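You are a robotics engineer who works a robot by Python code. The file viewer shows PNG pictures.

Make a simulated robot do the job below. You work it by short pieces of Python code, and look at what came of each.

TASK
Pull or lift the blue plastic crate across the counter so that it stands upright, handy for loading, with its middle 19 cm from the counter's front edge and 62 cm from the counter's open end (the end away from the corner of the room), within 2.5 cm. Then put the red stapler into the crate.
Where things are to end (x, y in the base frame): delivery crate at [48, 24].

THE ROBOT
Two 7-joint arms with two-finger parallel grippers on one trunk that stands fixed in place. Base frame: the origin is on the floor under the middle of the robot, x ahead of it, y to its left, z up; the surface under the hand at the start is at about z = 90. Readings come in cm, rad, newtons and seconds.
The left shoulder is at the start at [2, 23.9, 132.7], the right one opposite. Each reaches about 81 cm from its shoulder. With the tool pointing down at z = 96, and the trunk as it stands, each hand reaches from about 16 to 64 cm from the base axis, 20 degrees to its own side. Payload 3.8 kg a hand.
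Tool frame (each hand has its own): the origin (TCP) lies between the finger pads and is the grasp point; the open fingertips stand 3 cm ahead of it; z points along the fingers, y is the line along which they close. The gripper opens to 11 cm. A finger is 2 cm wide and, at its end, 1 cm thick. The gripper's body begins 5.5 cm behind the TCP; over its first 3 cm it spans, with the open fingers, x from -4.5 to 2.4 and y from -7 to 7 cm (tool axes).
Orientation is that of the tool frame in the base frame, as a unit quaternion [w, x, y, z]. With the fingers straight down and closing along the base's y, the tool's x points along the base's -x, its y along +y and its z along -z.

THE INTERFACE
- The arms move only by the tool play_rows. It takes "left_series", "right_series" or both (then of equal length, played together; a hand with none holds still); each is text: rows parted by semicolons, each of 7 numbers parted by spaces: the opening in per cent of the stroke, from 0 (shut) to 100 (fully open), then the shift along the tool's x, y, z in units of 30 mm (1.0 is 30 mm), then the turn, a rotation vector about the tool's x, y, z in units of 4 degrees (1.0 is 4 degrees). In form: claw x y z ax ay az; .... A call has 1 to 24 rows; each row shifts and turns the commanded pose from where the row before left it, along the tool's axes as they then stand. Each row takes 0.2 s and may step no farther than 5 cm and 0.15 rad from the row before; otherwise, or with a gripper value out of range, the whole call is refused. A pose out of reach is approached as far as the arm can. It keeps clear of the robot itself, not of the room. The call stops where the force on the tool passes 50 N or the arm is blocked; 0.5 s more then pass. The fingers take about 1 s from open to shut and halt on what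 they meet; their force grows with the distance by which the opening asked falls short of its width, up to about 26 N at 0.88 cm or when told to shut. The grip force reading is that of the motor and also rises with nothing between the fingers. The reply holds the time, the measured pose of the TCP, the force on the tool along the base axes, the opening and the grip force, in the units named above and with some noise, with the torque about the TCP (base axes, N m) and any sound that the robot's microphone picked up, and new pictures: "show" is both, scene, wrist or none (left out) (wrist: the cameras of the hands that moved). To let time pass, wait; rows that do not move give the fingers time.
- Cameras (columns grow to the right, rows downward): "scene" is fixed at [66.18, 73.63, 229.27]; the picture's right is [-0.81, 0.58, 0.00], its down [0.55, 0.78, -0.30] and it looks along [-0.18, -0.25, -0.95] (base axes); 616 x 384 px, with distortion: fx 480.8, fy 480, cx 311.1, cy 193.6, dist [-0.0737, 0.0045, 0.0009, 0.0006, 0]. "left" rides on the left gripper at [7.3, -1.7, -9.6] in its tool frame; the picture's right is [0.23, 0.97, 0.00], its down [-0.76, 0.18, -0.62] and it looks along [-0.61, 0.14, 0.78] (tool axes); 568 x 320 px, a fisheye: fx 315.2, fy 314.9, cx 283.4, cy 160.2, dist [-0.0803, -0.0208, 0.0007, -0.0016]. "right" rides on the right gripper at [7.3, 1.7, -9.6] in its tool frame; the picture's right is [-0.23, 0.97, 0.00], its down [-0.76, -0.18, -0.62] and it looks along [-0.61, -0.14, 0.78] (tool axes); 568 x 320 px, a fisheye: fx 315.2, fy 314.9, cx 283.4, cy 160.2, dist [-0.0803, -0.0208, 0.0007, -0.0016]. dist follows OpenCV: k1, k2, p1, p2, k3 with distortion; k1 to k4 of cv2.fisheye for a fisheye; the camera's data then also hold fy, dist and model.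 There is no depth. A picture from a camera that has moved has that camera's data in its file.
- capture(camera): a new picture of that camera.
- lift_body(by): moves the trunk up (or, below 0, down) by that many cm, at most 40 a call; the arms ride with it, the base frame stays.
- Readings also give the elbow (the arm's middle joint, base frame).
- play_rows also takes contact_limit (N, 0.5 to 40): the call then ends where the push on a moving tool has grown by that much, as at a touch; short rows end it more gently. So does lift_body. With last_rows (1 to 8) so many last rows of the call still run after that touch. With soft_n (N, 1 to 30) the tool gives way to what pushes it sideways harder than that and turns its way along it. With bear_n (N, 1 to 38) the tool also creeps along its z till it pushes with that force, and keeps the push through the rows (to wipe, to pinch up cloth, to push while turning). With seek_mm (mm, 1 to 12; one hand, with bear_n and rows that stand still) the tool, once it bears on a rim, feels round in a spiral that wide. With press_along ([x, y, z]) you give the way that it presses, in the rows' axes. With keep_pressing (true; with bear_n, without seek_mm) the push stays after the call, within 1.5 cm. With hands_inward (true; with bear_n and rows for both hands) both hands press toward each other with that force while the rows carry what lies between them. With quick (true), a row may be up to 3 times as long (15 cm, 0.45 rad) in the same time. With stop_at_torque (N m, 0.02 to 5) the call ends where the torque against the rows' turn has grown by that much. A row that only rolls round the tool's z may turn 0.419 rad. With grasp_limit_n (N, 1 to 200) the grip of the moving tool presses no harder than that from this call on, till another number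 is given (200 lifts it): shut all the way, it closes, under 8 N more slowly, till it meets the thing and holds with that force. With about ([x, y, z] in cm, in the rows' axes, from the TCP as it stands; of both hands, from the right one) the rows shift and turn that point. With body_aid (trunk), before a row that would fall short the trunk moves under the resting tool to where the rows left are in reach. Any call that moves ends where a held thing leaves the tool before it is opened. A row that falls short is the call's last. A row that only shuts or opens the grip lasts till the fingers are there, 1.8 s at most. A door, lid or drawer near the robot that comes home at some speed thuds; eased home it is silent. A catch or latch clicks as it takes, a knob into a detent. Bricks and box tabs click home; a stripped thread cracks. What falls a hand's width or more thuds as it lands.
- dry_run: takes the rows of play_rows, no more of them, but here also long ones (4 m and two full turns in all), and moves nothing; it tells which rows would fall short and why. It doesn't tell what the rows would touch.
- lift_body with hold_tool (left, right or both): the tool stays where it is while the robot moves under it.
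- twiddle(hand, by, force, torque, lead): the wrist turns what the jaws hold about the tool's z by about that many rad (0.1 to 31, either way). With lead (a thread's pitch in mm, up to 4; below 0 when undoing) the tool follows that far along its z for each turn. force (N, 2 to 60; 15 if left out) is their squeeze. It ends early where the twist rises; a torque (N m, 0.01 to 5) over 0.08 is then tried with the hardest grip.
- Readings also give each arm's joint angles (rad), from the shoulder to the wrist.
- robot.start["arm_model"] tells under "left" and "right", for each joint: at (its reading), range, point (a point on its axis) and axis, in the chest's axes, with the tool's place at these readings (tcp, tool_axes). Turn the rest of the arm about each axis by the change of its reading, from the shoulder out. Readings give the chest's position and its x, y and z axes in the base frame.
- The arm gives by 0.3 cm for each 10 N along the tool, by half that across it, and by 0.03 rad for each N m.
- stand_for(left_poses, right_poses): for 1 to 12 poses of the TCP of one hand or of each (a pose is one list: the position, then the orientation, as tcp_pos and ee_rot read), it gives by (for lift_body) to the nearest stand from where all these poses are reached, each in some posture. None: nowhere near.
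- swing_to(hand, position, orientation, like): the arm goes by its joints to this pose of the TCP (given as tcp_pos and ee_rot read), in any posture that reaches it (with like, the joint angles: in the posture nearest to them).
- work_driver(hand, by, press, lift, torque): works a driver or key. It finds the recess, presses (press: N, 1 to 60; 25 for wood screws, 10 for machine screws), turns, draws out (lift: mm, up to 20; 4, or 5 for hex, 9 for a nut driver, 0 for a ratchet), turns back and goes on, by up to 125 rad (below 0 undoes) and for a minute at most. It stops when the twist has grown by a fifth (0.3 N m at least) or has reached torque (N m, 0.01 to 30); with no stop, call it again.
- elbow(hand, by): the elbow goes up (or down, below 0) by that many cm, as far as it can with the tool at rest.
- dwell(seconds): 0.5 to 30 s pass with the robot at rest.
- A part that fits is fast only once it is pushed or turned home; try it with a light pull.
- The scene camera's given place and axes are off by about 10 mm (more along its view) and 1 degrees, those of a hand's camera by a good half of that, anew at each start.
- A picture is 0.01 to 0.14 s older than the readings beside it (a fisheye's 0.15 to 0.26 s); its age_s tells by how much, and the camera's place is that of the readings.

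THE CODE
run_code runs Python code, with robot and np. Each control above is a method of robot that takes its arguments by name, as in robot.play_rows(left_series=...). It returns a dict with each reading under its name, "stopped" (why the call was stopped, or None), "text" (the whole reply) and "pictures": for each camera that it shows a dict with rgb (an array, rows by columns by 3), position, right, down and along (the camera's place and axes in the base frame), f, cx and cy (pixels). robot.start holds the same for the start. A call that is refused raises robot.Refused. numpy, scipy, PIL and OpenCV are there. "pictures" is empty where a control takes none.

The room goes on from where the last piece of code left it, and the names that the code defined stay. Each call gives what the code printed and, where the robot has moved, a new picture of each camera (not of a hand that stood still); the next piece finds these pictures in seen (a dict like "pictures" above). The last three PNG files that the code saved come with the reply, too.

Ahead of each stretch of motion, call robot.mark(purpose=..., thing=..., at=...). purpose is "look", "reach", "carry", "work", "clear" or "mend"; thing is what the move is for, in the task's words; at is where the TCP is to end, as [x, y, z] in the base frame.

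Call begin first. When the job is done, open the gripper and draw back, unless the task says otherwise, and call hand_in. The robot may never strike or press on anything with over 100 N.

Request:
begin()

```text
The code runs in /workdir/runs/start0.
t: 0.0
left_tcp_pos: [34.07, 46.93, 134.3]
left_ee_rot: [-0.001, 0.0, 1.0, 0.0]
left_contact_force: [-0.1, -0.3, -0.1]
left_ft_torque: [-0.02, -0.03, -0.02]
left_grip_width: 11.02
left_gripper_force: 0.1
left_joint angles: [-0.04, 2.009, 0.316, 1.74, 2.054, -1.74, 0.29]
left_elbow: [4.92, 52.52, 147.05]
right_tcp_pos: [42.21, 2.32, 128.79]
right_ee_rot: [0.0, 0.0, 1.0, 0.0]
right_contact_force: [0.4, -0.2, -0.2]
right_ft_torque: [0.02, 0.02, 0.0]
right_grip_width: 11.0
right_gripper_force: 0.0
right_joint angles: [1.686, 0.103, -1.237, 1.454, -1.492, 1.925, -1.758]
right_elbow: [34.08, -24.62, 137.22]
trunk travel left (down, up): [-42.3, 14.7]
chest position: [0.05, -0.08, 132.57]
chest axes: [[1.0, 0.0, 0.0], [0.0, 1.0, 0.0], [0.0, 0.0, 1.0]]
at 0 s; pictures: scene, right, left
```

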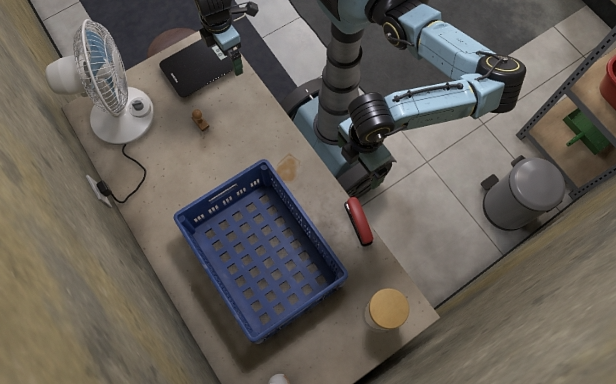

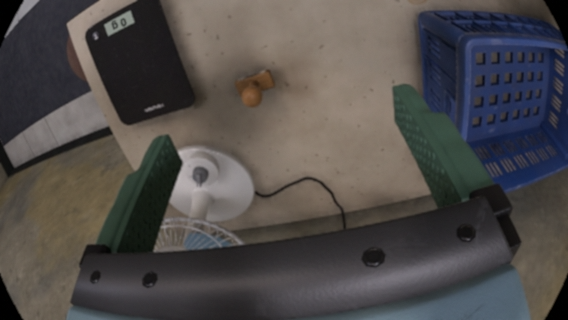

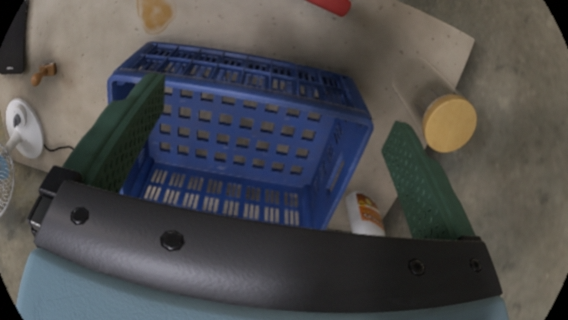

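```python
import cv2, json
from PIL import Image
S=robot.start
print(S.keys())
for k,p in S['pictures'].items():
    print(k,{a:(b if a!='rgb' else b.shape) for a,b in p.items()})
    im=Image.fromarray(p['rgb']); im.resize((im.width*3,im.height*3),Image.LANCZOS).save(f'{k}0.png')
print(S['arm_model'])
```

```text
dict_keys(['stopped', 'text', 't', 'left_tcp_pos', 'left_ee_rot', 'left_contact_force', 'left_ft_torque', 'left_grip_width', 'left_gripper_force', 'left_joint angles', 'left_elbow', 'right_tcp_pos', 'right_ee_rot', 'right_contact_force', 'right_ft_torque', 'right_grip_width', 'right_gripper_force', 'right_joint angles', 'right_elbow', 'trunk travel left (down, up)', 'chest position', 'chest axes', 'pictures', 'arm_model'])
scene {'position': array([ 66.18,  73.63, 229.27]), 'right': array([-0.815 ,  0.5795,  0.    ]), 'down': array([ 0.552 ,  0.7763, -0.3044]), 'along': array([-0.1764, -0.2481, -0.9525]), 'f': 480.8, 'cx': 311.1, 'cy': 193.6, 'fy': 480.0, 'dist': array([-0.0737,  0.0045,  0.0009,  0.0006,  0.    ]), 'model': 'radial', 'age_s': 0.043, 'rgb': (384, 616, 3)}
right {'position': array([ 34.74,   4.06, 138.35]), 'right': array([ 2.290e-01,  9.734e-01, -1.000e-04]), 'down': array([ 0.7617, -0.1792,  0.6226]), 'along': array([ 0.606 , -0.1426, -0.7825]), 'f': 315.2, 'cx': 283.4, 'cy': 160.2, 'fy': 314.9, 'dist': array([-0.0803, -0.0208,  0.0007, -0.0016]), 'model': 'fisheye', 'age_s': 0.199, 'rgb': (320, 568, 3)}
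left {'position': array([ 26.87,  45.21, 143.92]), 'right': array([-2.286e-01,  9.735e-01,  1.000e-04]), 'down': array([0.761 , 0.1787, 0.6237]), 'along': array([ 0.6072,  0.1427, -0.7817]), 'f': 315.2, 'cx': 283.4, 'cy': 160.2, 'fy': 314.9, 'dist': array([-0.0803, -0.0208,  0.0007, -0.0016]), 'model': 'fisheye', 'age_s': 0.225, 'rgb': (320, 568, 3)}
{'left': {'at': [-0.04049, 2.0087, 0.31608, 1.73974, 2.05443, -1.73974, 0.29042], 'range': [[-1.15192, 2.96706], [-0.40143, 2.56563], [-2.56563, 2.56563], [0.03491, 2.51327], [-2.86234, 2.86234], [-2.00713, 2.00713], [-3.00197, 3.00197]], 'point': [[2.0, 16.98, 0.0], [2.0, 23.88, 0.0], [2.17, 32.64, 4.1], [5.4, 52.69, 14.38], [14.92, 52.58, 17.33], [34.03, 46.87, 20.74], [34.03, 46.87, 15.24]], 'axis': [[0.0, -1.0, 0.0], [0.9992, 0.0, -0.0405], [-0.0172, -0.9057, -0.4236], [0.2758, 0.403, -0.8727], [-0.9445, 0.2822, -0.1682], [-0.2863, -0.9582, 0.0], [-0.0001, 0.0, 1.0]], 'slides': [False, False, False, False, False, False, False], 'tcp': [34.03, 46.87, 1.74], 'tool_axes': [[-1.0, -0.0001, -0.0001], [-0.0001, 1.0, 0.0], [0.0001, 0.0, -1.0]]}, 'right': {'at': [1.68529, 0.10315, -1.23814, 1.45421, -1.49208, 1.92457, -1.7572], 'range': [[-1.15192, 2.96706], [-0.40143, 2.56563], [-2.56563, 2.56563], [0.03491, 2.51327], [-2.86234, 2.86234], [-2.00713, 2.00713], [-3.00197, 3.00197]], 'point': [[2.0, -16.98, 0.0], [2.0, -23.88, 0.0], [11.56, -24.88, 1.1], [34.03, -24.42, 4.65], [38.57, -16.27, 8.17], [42.09, 2.38, 15.18], [42.09, 2.38, 9.68]], 'axis': [[0.0, -1.0, 0.0], [0.1142, 0.0, -0.9935], [0.9882, -0.103, 0.1136], [-0.1413, -0.3248, 0.9352], [0.174, 0.9218, 0.3465], [-0.9827, 0.1854, 0.0001], [-0.0001, 0.0, -1.0]], 'slides': [False, False, False, False, False, False, False], 'tcp': [42.09, 2.39, -3.82], 'tool_axes': [[-1.0, 0.0001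, 0.0001], [0.0001, 1.0, 0.0], [-0.0001, 0.0, -1.0]]}}
at 0 s; pictures: scene0.png, right0.png, left0.png
```

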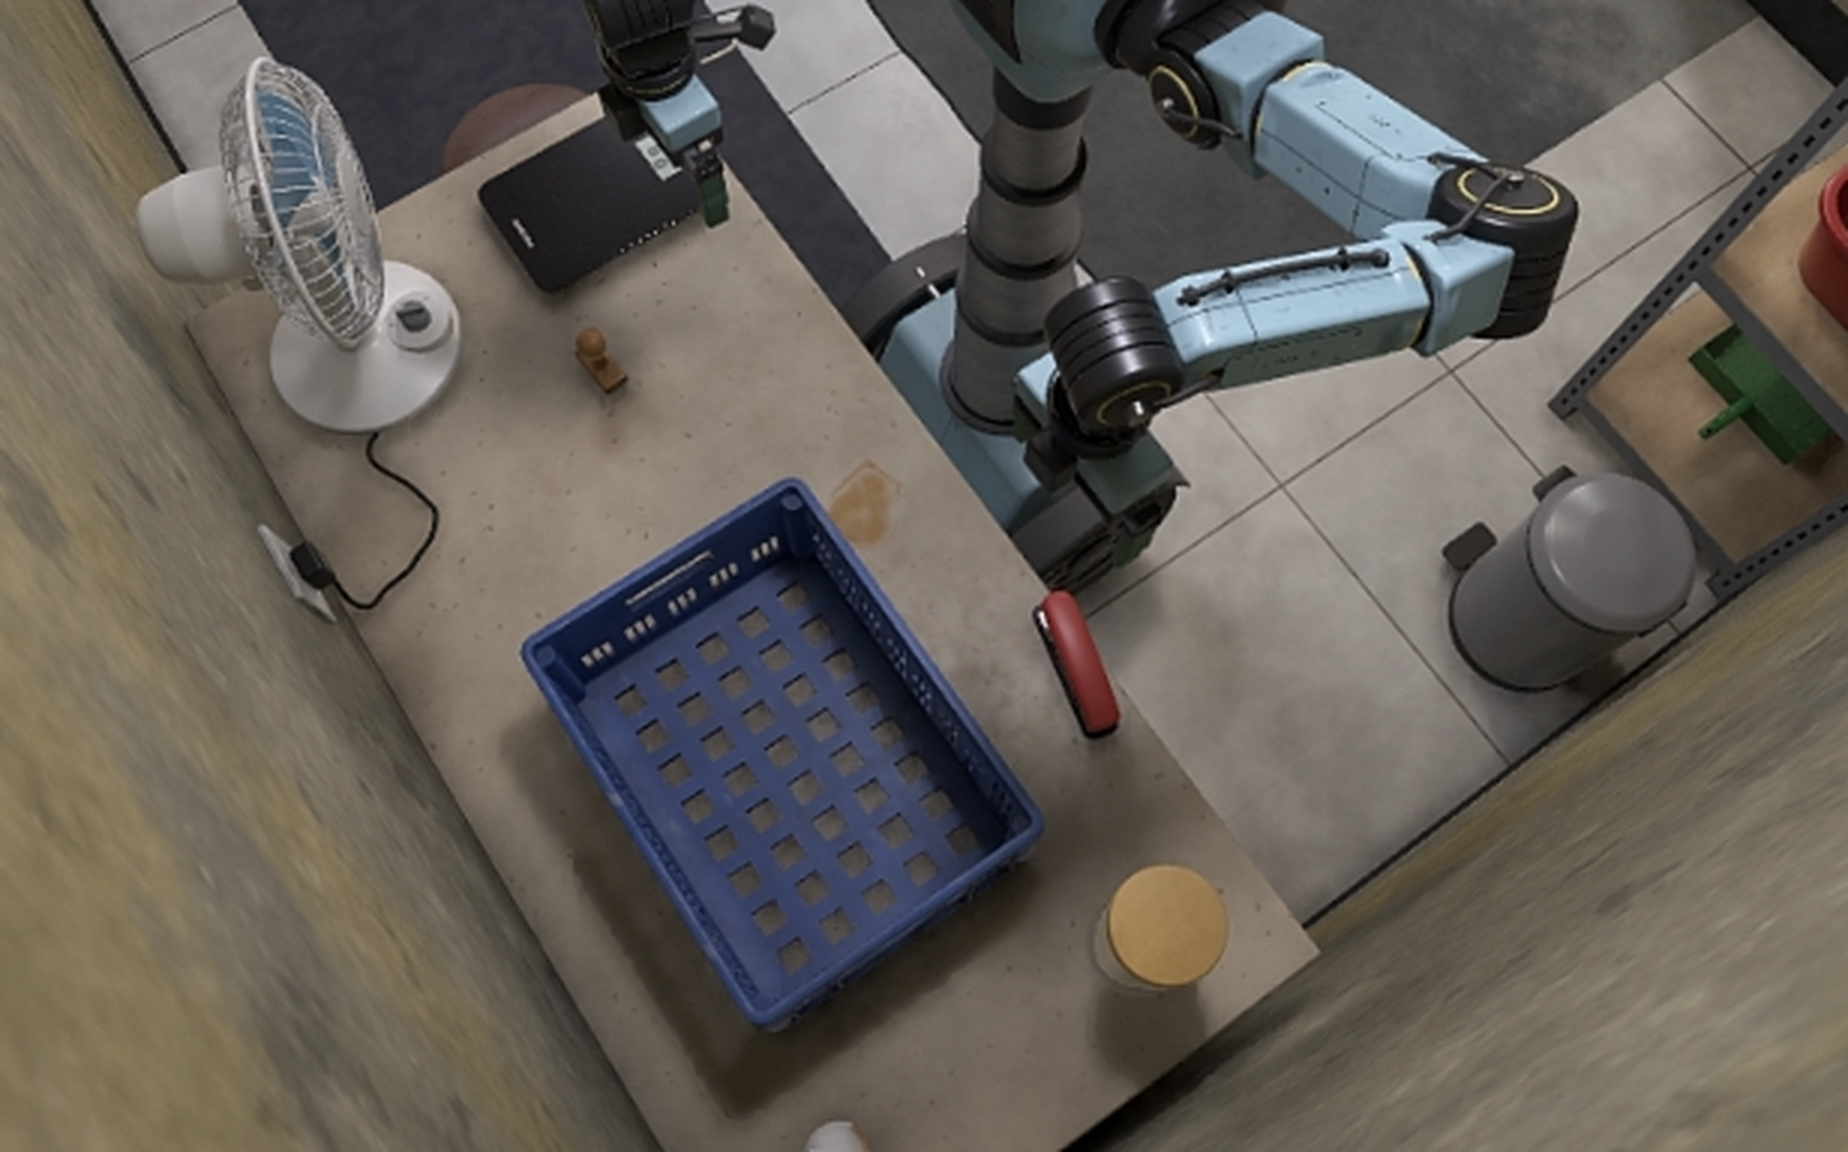

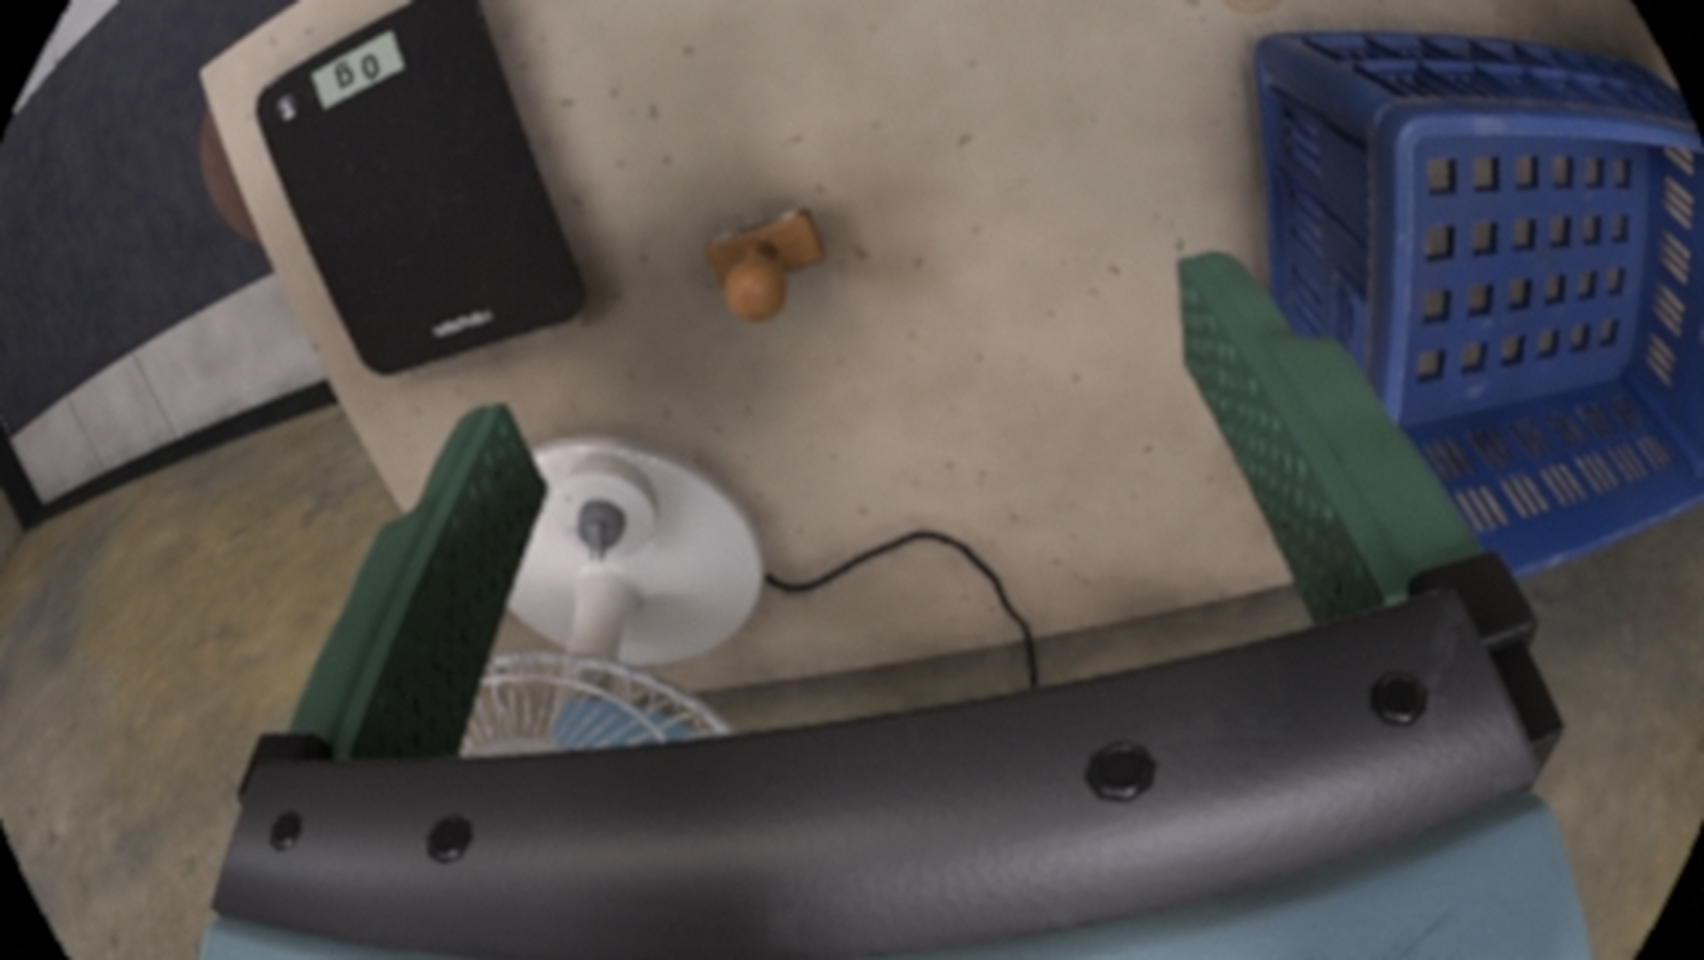

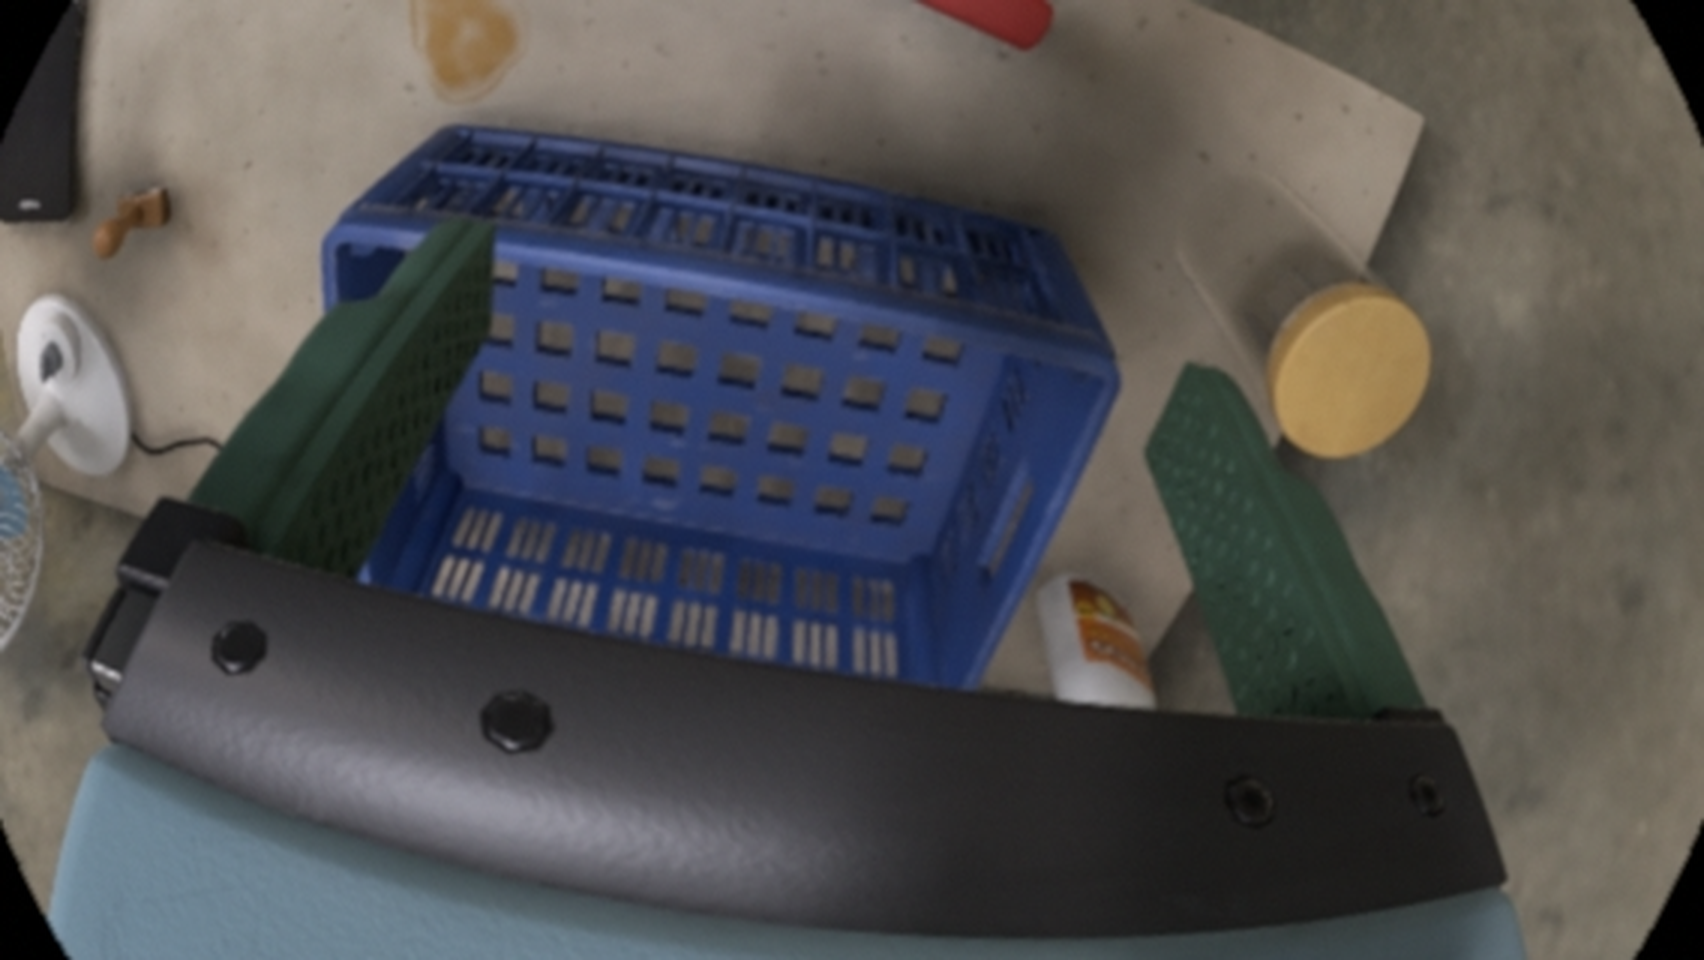

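```python
from scipy.spatial.transform import Rotation as Rot
from scipy.optimize import least_squares
def Kof(p): return np.array([[p['f'],0,p['cx']],[0,p['fy'],p['cy']],[0,0,1.]])
def Rof(p): return np.array([p['right'],p['down'],p['along']]).T
def ray(p,uv):
    uv=np.array(uv,float).reshape(-1,1,2)
    if p['model']=='fisheye': n=cv2.fisheye.undistortPoints(uv,Kof(p),np.array(p['dist'],float).reshape(4,1))
    else: n=cv2.undistortPoints(uv,Kof(p),np.array(p['dist'],float))
    n=n.reshape(-1,2); d=np.c_[n,np.ones(len(n))]@Rof(p).T
    return d/np.linalg.norm(d,axis=1)[:,None]
def onz(p,uv,z):
    d=ray(p,uv); o=np.array(p['position']); t=(z-o[2])/d[:,2]
    return o+d*t[:,None]
def proj(p,X):
    X=np.array(X,float).reshape(-1,3); c=(X-np.array(p['position']))@Rof(p)
    if p['model']=='fisheye':
        r=np.hypot(c[:,0],c[:,1]); th=np.arctan2(r,c[:,2]); k=p['dist']
        td=th*(1+k[0]*th**2+k[1]*th**4+k[2]*th**6+k[3]*th**8)
        return np.c_[p['f']*td*c[:,0]/r+p['cx'],p['fy']*td*c[:,1]/r+p['cy']]
    uv,_=cv2.projectPoints(c,np.zeros(3),np.zeros(3),Kof(p),np.array(p['dist'],float)); return uv.reshape(-1,2)
def tri(obs):
    A=np.zeros((3,3));b=np.zeros(3)
    for p,uv in obs:
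        d=ray(p,uv)[0];M=np.eye(3)-np.outer(d,d);A+=M;b+=M@np.array(p['position'])
    X=np.linalg.solve(A,b)
    return X,[np.round(proj(p,X)[0]-np.array(uv),1) for p,uv in obs]
def u3(x,y,s=3): return ((x+.5)/s-.5,(y+.5)/s-.5)
def avg(cam,n=6):
    ps=[robot.capture(camera=cam)['pictures'][cam] for i in range(n)]
    p=dict(ps[-1]); p['rgb']=np.mean([q['rgb'] for q in ps],0).round().astype(np.uint8)
    for k in ['position','right','down','along']: p[k]=np.mean([q[k] for q in ps],0)
    return p
def crop(p,box,s,name,pts=None,gam=1.0):
    x0,y0,x1,y1=box
    a=p['rgb'][y0:y1,x0:x1]
    a=(255*(a/255.)**gam).astype(np.uint8)
    a=cv2.resize(a,None,fx=s,fy=s,interpolation=cv2.INTER_CUBIC).copy()
    if pts is not None:
        for u,v in pts:
            cv2.drawMarker(a,(int(round((u-x0+.5)*s-.5)),int(round((v-y0+.5)*s-.5))),(255,255,0),cv2.MARKER_CROSS,10,1)
    Image.fromarray(a).save(name)
P0={c:avg(c) for c in ['scene','left','right']}
sc,le,ri=P0['scene'],P0['left'],P0['right']
np.set_printoptions(precision=2,suppress=True)
print('counter', onz(sc,[u3(1319,953),u3(187,322),u3(740,195),u3(1010,535),u3(590,95),u3(385,210),u3(660,1150),u3(1062,1150)],90))
print('corner FL',tri([(sc,u3(1319,953)),(le,u3(1424,119))]))
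print('corner FR',onz(ri,[u3(201,72)],90))
print('stamp ball',tri([(sc,u3(591,342)),(le,u3(109,241)),(ri,u3(755,291))]))
print('crate rim FR',tri([(sc,u3(797,481)),(le,u3(328,236)),(ri,u3(1392,112))]))
print('crate rim FL',tri([(sc,u3(1043,828)),(le,u3(1116,365))]))
print('jar lid',tri([(sc,u3(1167,925)),(le,u3(1351,372))]))
crop(sc,(160,145,400,355),7,'a.png',gam=.75)
crop(le,(90,20,400,250),5,'b.png',gam=.7)
crop(ri,(400,0,568,210),7,'c.png',gam=.7)
```

```text
counter [[ 32.14  88.45  90.  ]
 [ 90.13 -35.07  90.  ]
 [ 31.74 -12.31  90.  ]
 [ 31.14  37.74  90.  ]
 [ 38.53 -33.87  90.  ]
 [ 65.27 -34.38  90.  ]
 [ 92.32  67.22  90.  ]
 [ 62.41  88.34  90.  ]]
corner FL (array([29.89, 89.43, 84.67]), [array([ 3.3, -0.8]), array([-2.8,  2.2])])
corner FR [[ 29.94 -37.64  90.  ]]
stamp ball (array([54.89, -5.21, 94.92]), [array([-2. , -4.6]), array([ 3.2, -0. ]), array([ 3.5, -1.5])])
crate rim FR (array([ 47.27,  24.43, 104.9 ]), [array([-1.1, -4.9]), array([ 8.4, -1.6]), array([0.8, 4.2])])
crate rim FL (array([ 48.11,  64.61, 102.54]), [array([-0.1, -0. ]), array([ 0.2, -0. ])])
jar lid (array([ 44.23,  77.81, 103.8 ]), [array([1.8, 0. ]), array([-2.2,  1.1])])
at 0 s; pictures: a.png, b.png, c.png
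```

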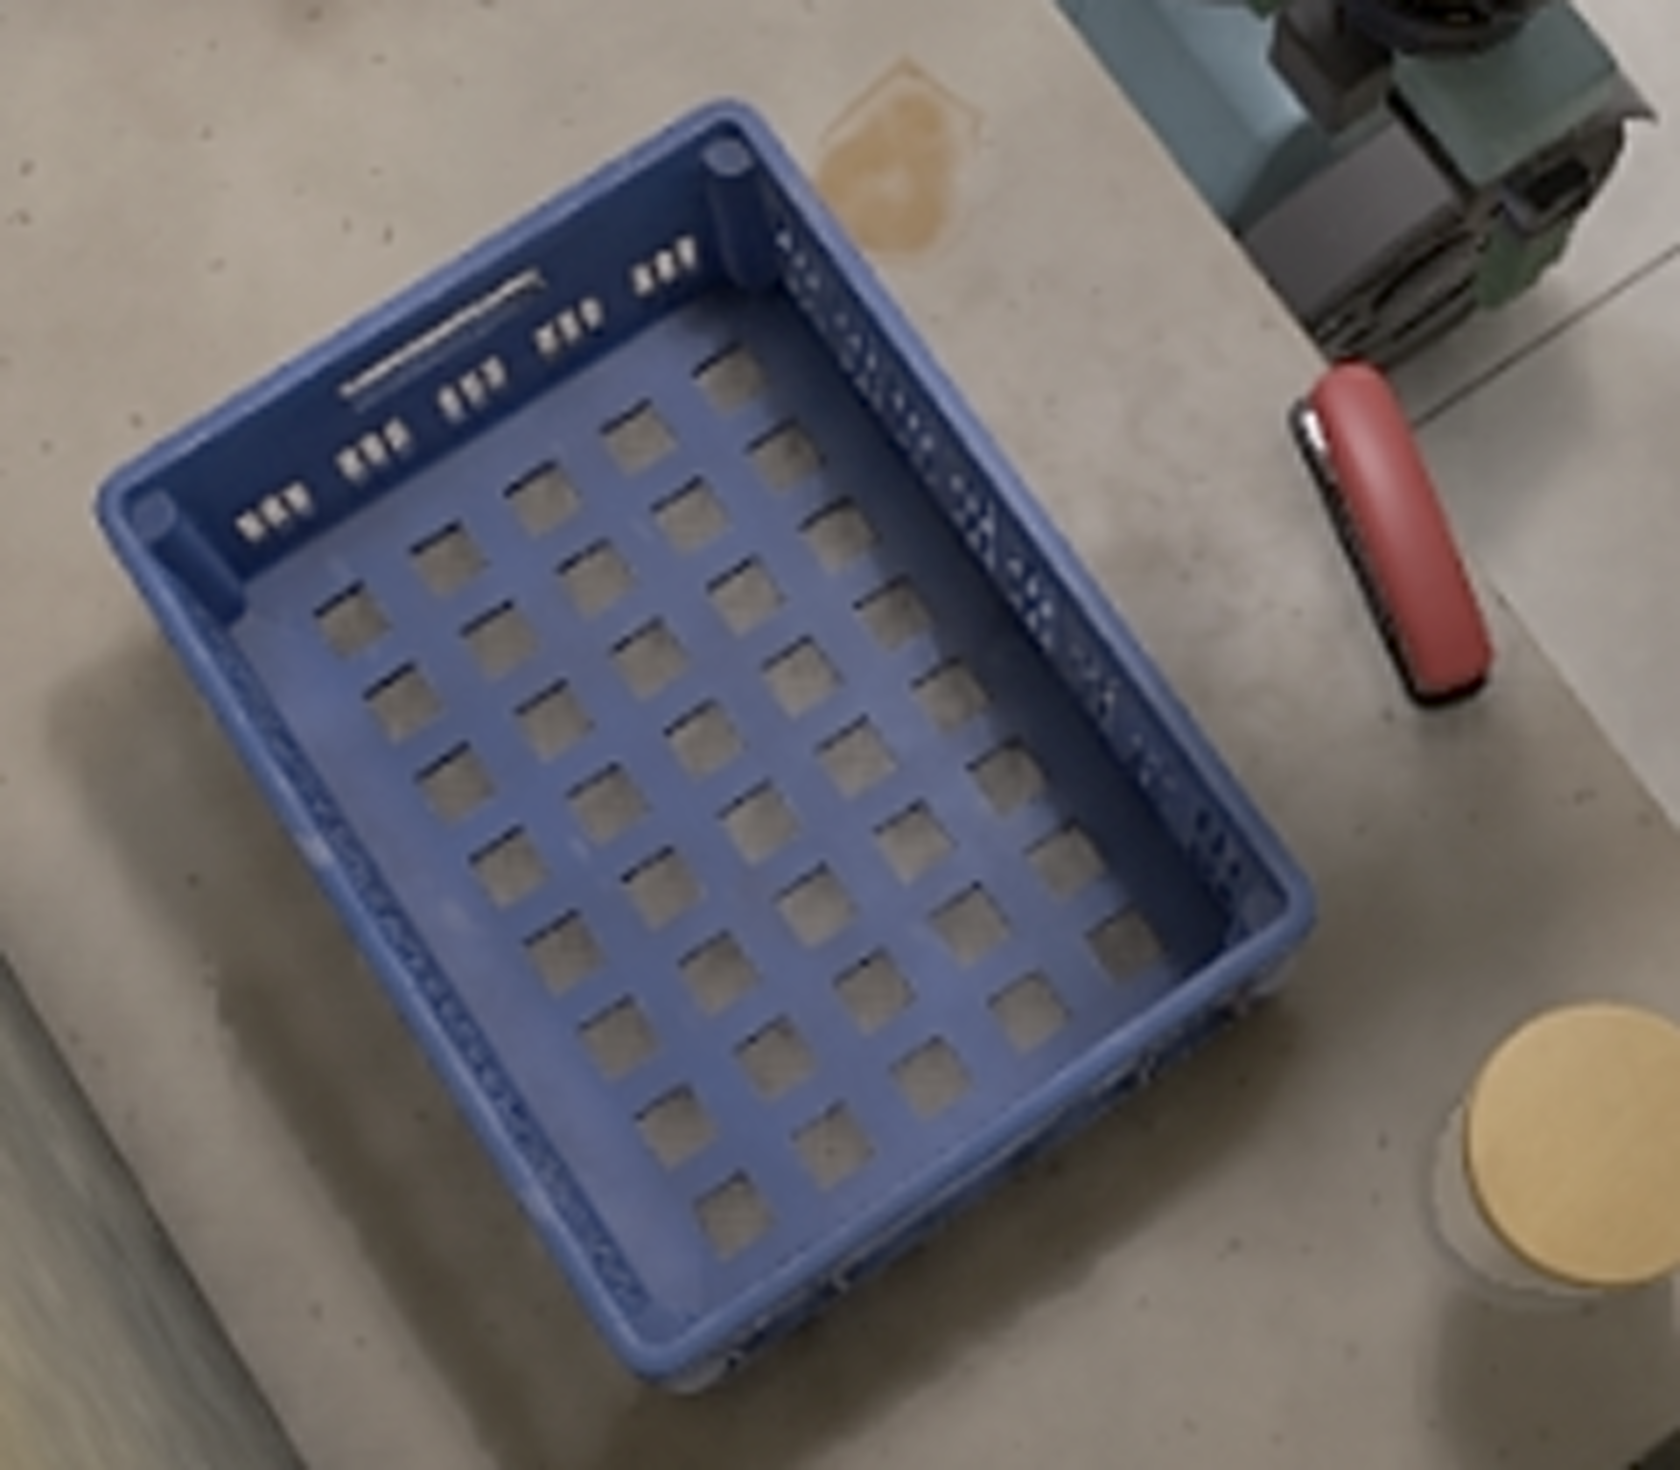

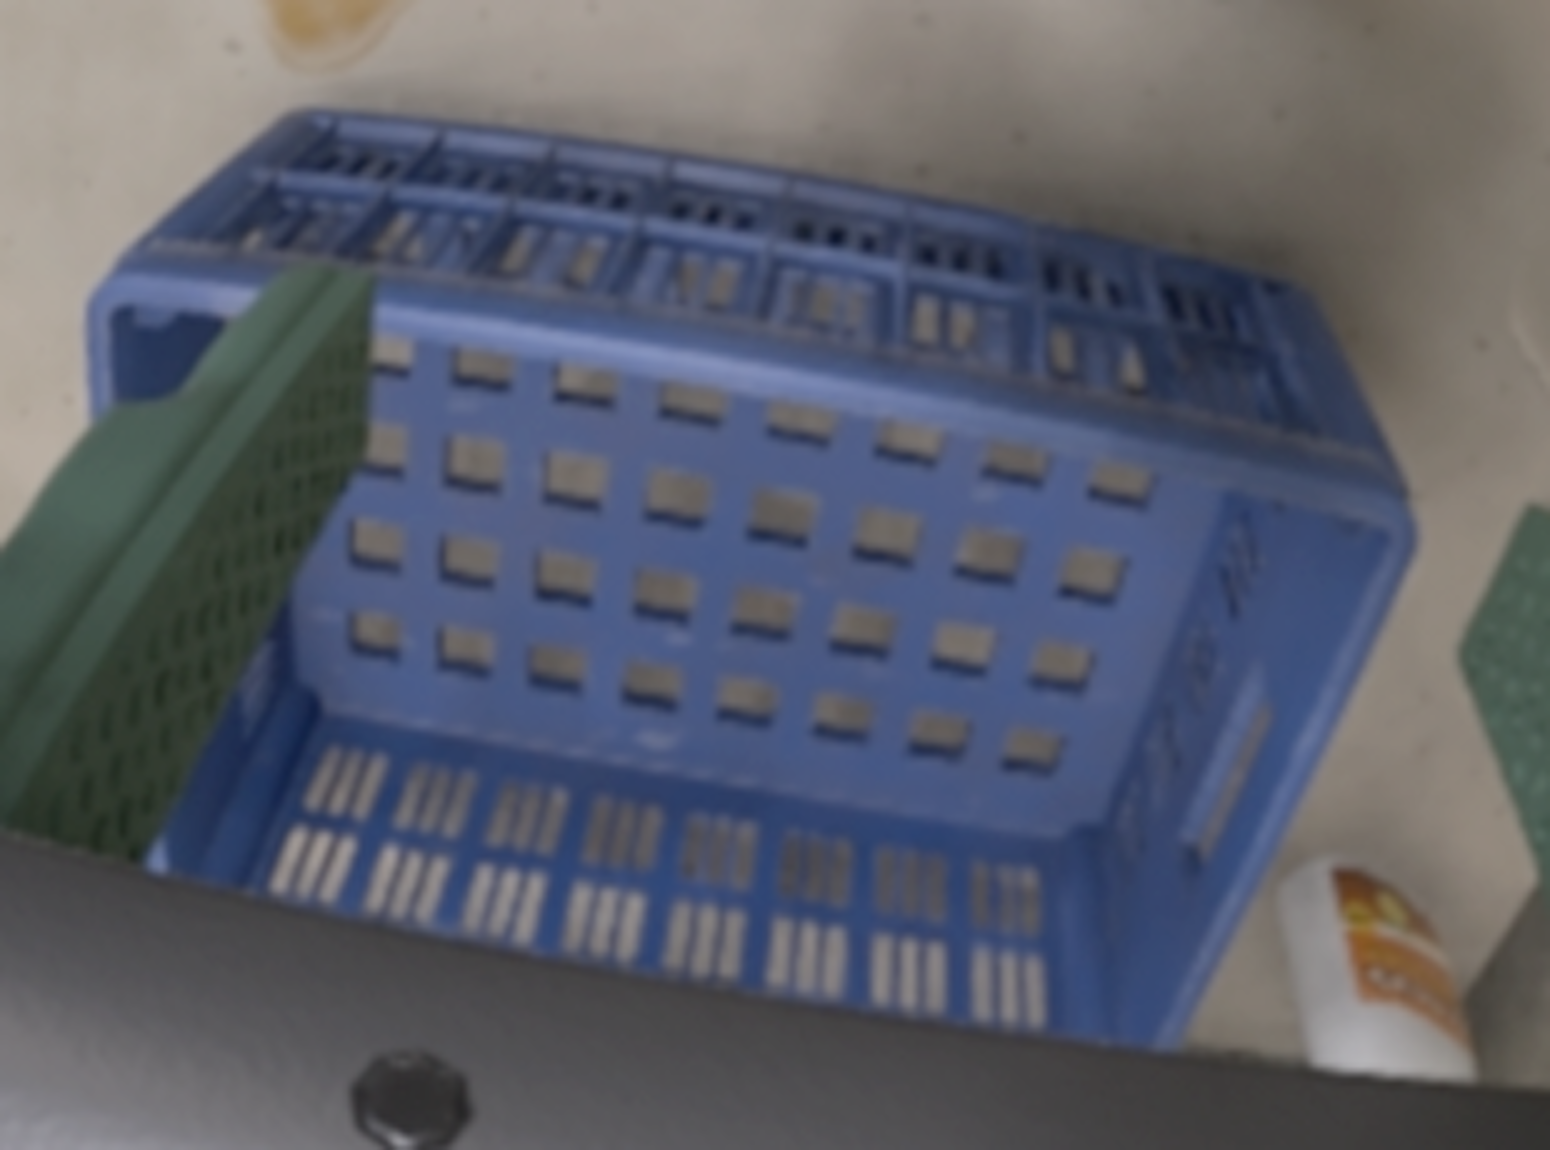

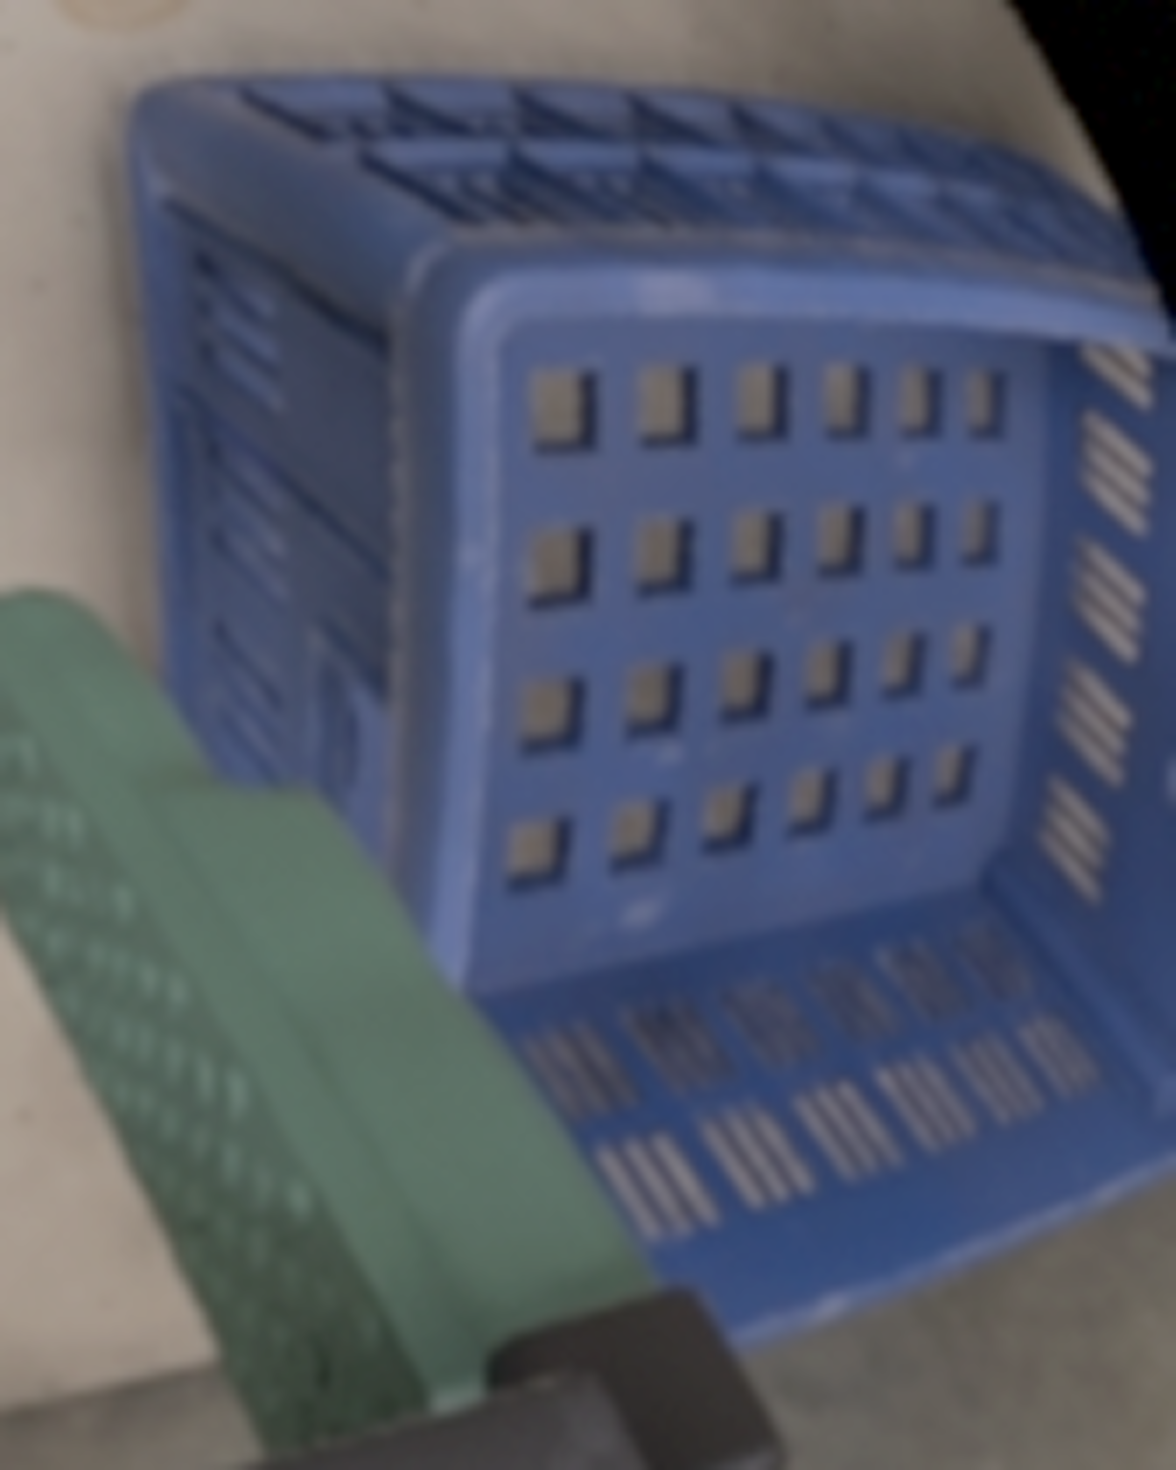

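```python
def uc(x,y,x0,y0,s): return ((x+.5)/s-.5+x0,(y+.5)/s-.5+y0)
Hs={0:[(731,377),(786,455),(841,534),(894,614),(951,694),(1006,777),(1065,858),(1122,941)],
1:[(638,436),(690,515),(746,595),(800,675),(854,758),(912,840),(968,923),(1027,1010)],
2:[(543,497),(594,577),(648,657),(703,738),(757,822),(816,905),(872,991),(930,1076)],
3:[(448,558),(499,638),(553,720),(608,803),(661,886),(718,971),(772,1058),(832,1145)],
4:[(352,620),(402,701),(453,783),(507,867),(562,951),(616,1037),(673,1125),(733,1214)]}
obsH=[]
for i,l in Hs.items():
    for j,q in enumerate(l): obsH.append(('scene',i,j,uc(*q,160,145,7)))
Hl={4:(0,[(376,634),(466,650),(557,667),(652,684),(747,700),(843,717),(939,734),(1031,751)]),3:(0,[(377,543),(470,560),(566,577),(666,594),(764,612),(863,630),(964,649),(1061,666)]),2:(1,[(475,464),(576,481),(678,498),(783,517),(887,536),(990,555),(1092,575)])}
for i,(j0,l) in Hl.items():
    for j,q in enumerate(l): obsH.append(('left',i,j+j0,uc(*q,90,20,5)))
Hr={1:[(563,411),(667,406),(763,404),(846,403),(921,403),(984,403)],2:[(559,565),(663,555),(757,546),(840,541),(913,537),(979,534)],3:[(551,714),(654,699),(746,685),(829,674),(903,664),(968,655)],4:[(538,853),(638,834),(730,816),(811,801),(886,787),(952,774)]}
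for i,l in Hr.items():
    for j,q in enumerate(l): obsH.append(('right',i,j+2,uc(*q,400,0,7)))
def adj(p,d):
    q=dict(p); R=Rof(p); q['position']=np.array(p['position'])+R@d[:3]
    R2=R@Rot.from_rotvec(d[3:]).as_matrix(); q['right'],q['down'],q['along']=R2.T; return q
def ortho(p,z,x0=20,x1=100,y0=-45,y1=95,s=10):
    xs=np.arange(x1,x0,-1/s); ys=np.arange(y1,y0,-1/s)
    X,Y=np.meshgrid(xs,ys,indexing='ij')
    uv=proj(p,np.c_[X.ravel(),Y.ravel(),np.full(X.size,z)]).reshape(X.shape+(2,)).astype(np.float32)
    return cv2.remap(p['rgb'],uv[...,0],uv[...,1],cv2.INTER_CUBIC)
for n,p in P0.items():
    o=ortho(p,90,s=12).astype(float); 
    Image.fromarray(np.clip((o-60)*2,0,255).astype(np.uint8)).save(f'o_{n}.png')
```

```text
at 0 s; pictures: o_scene.png, o_left.png, o_right.png
```

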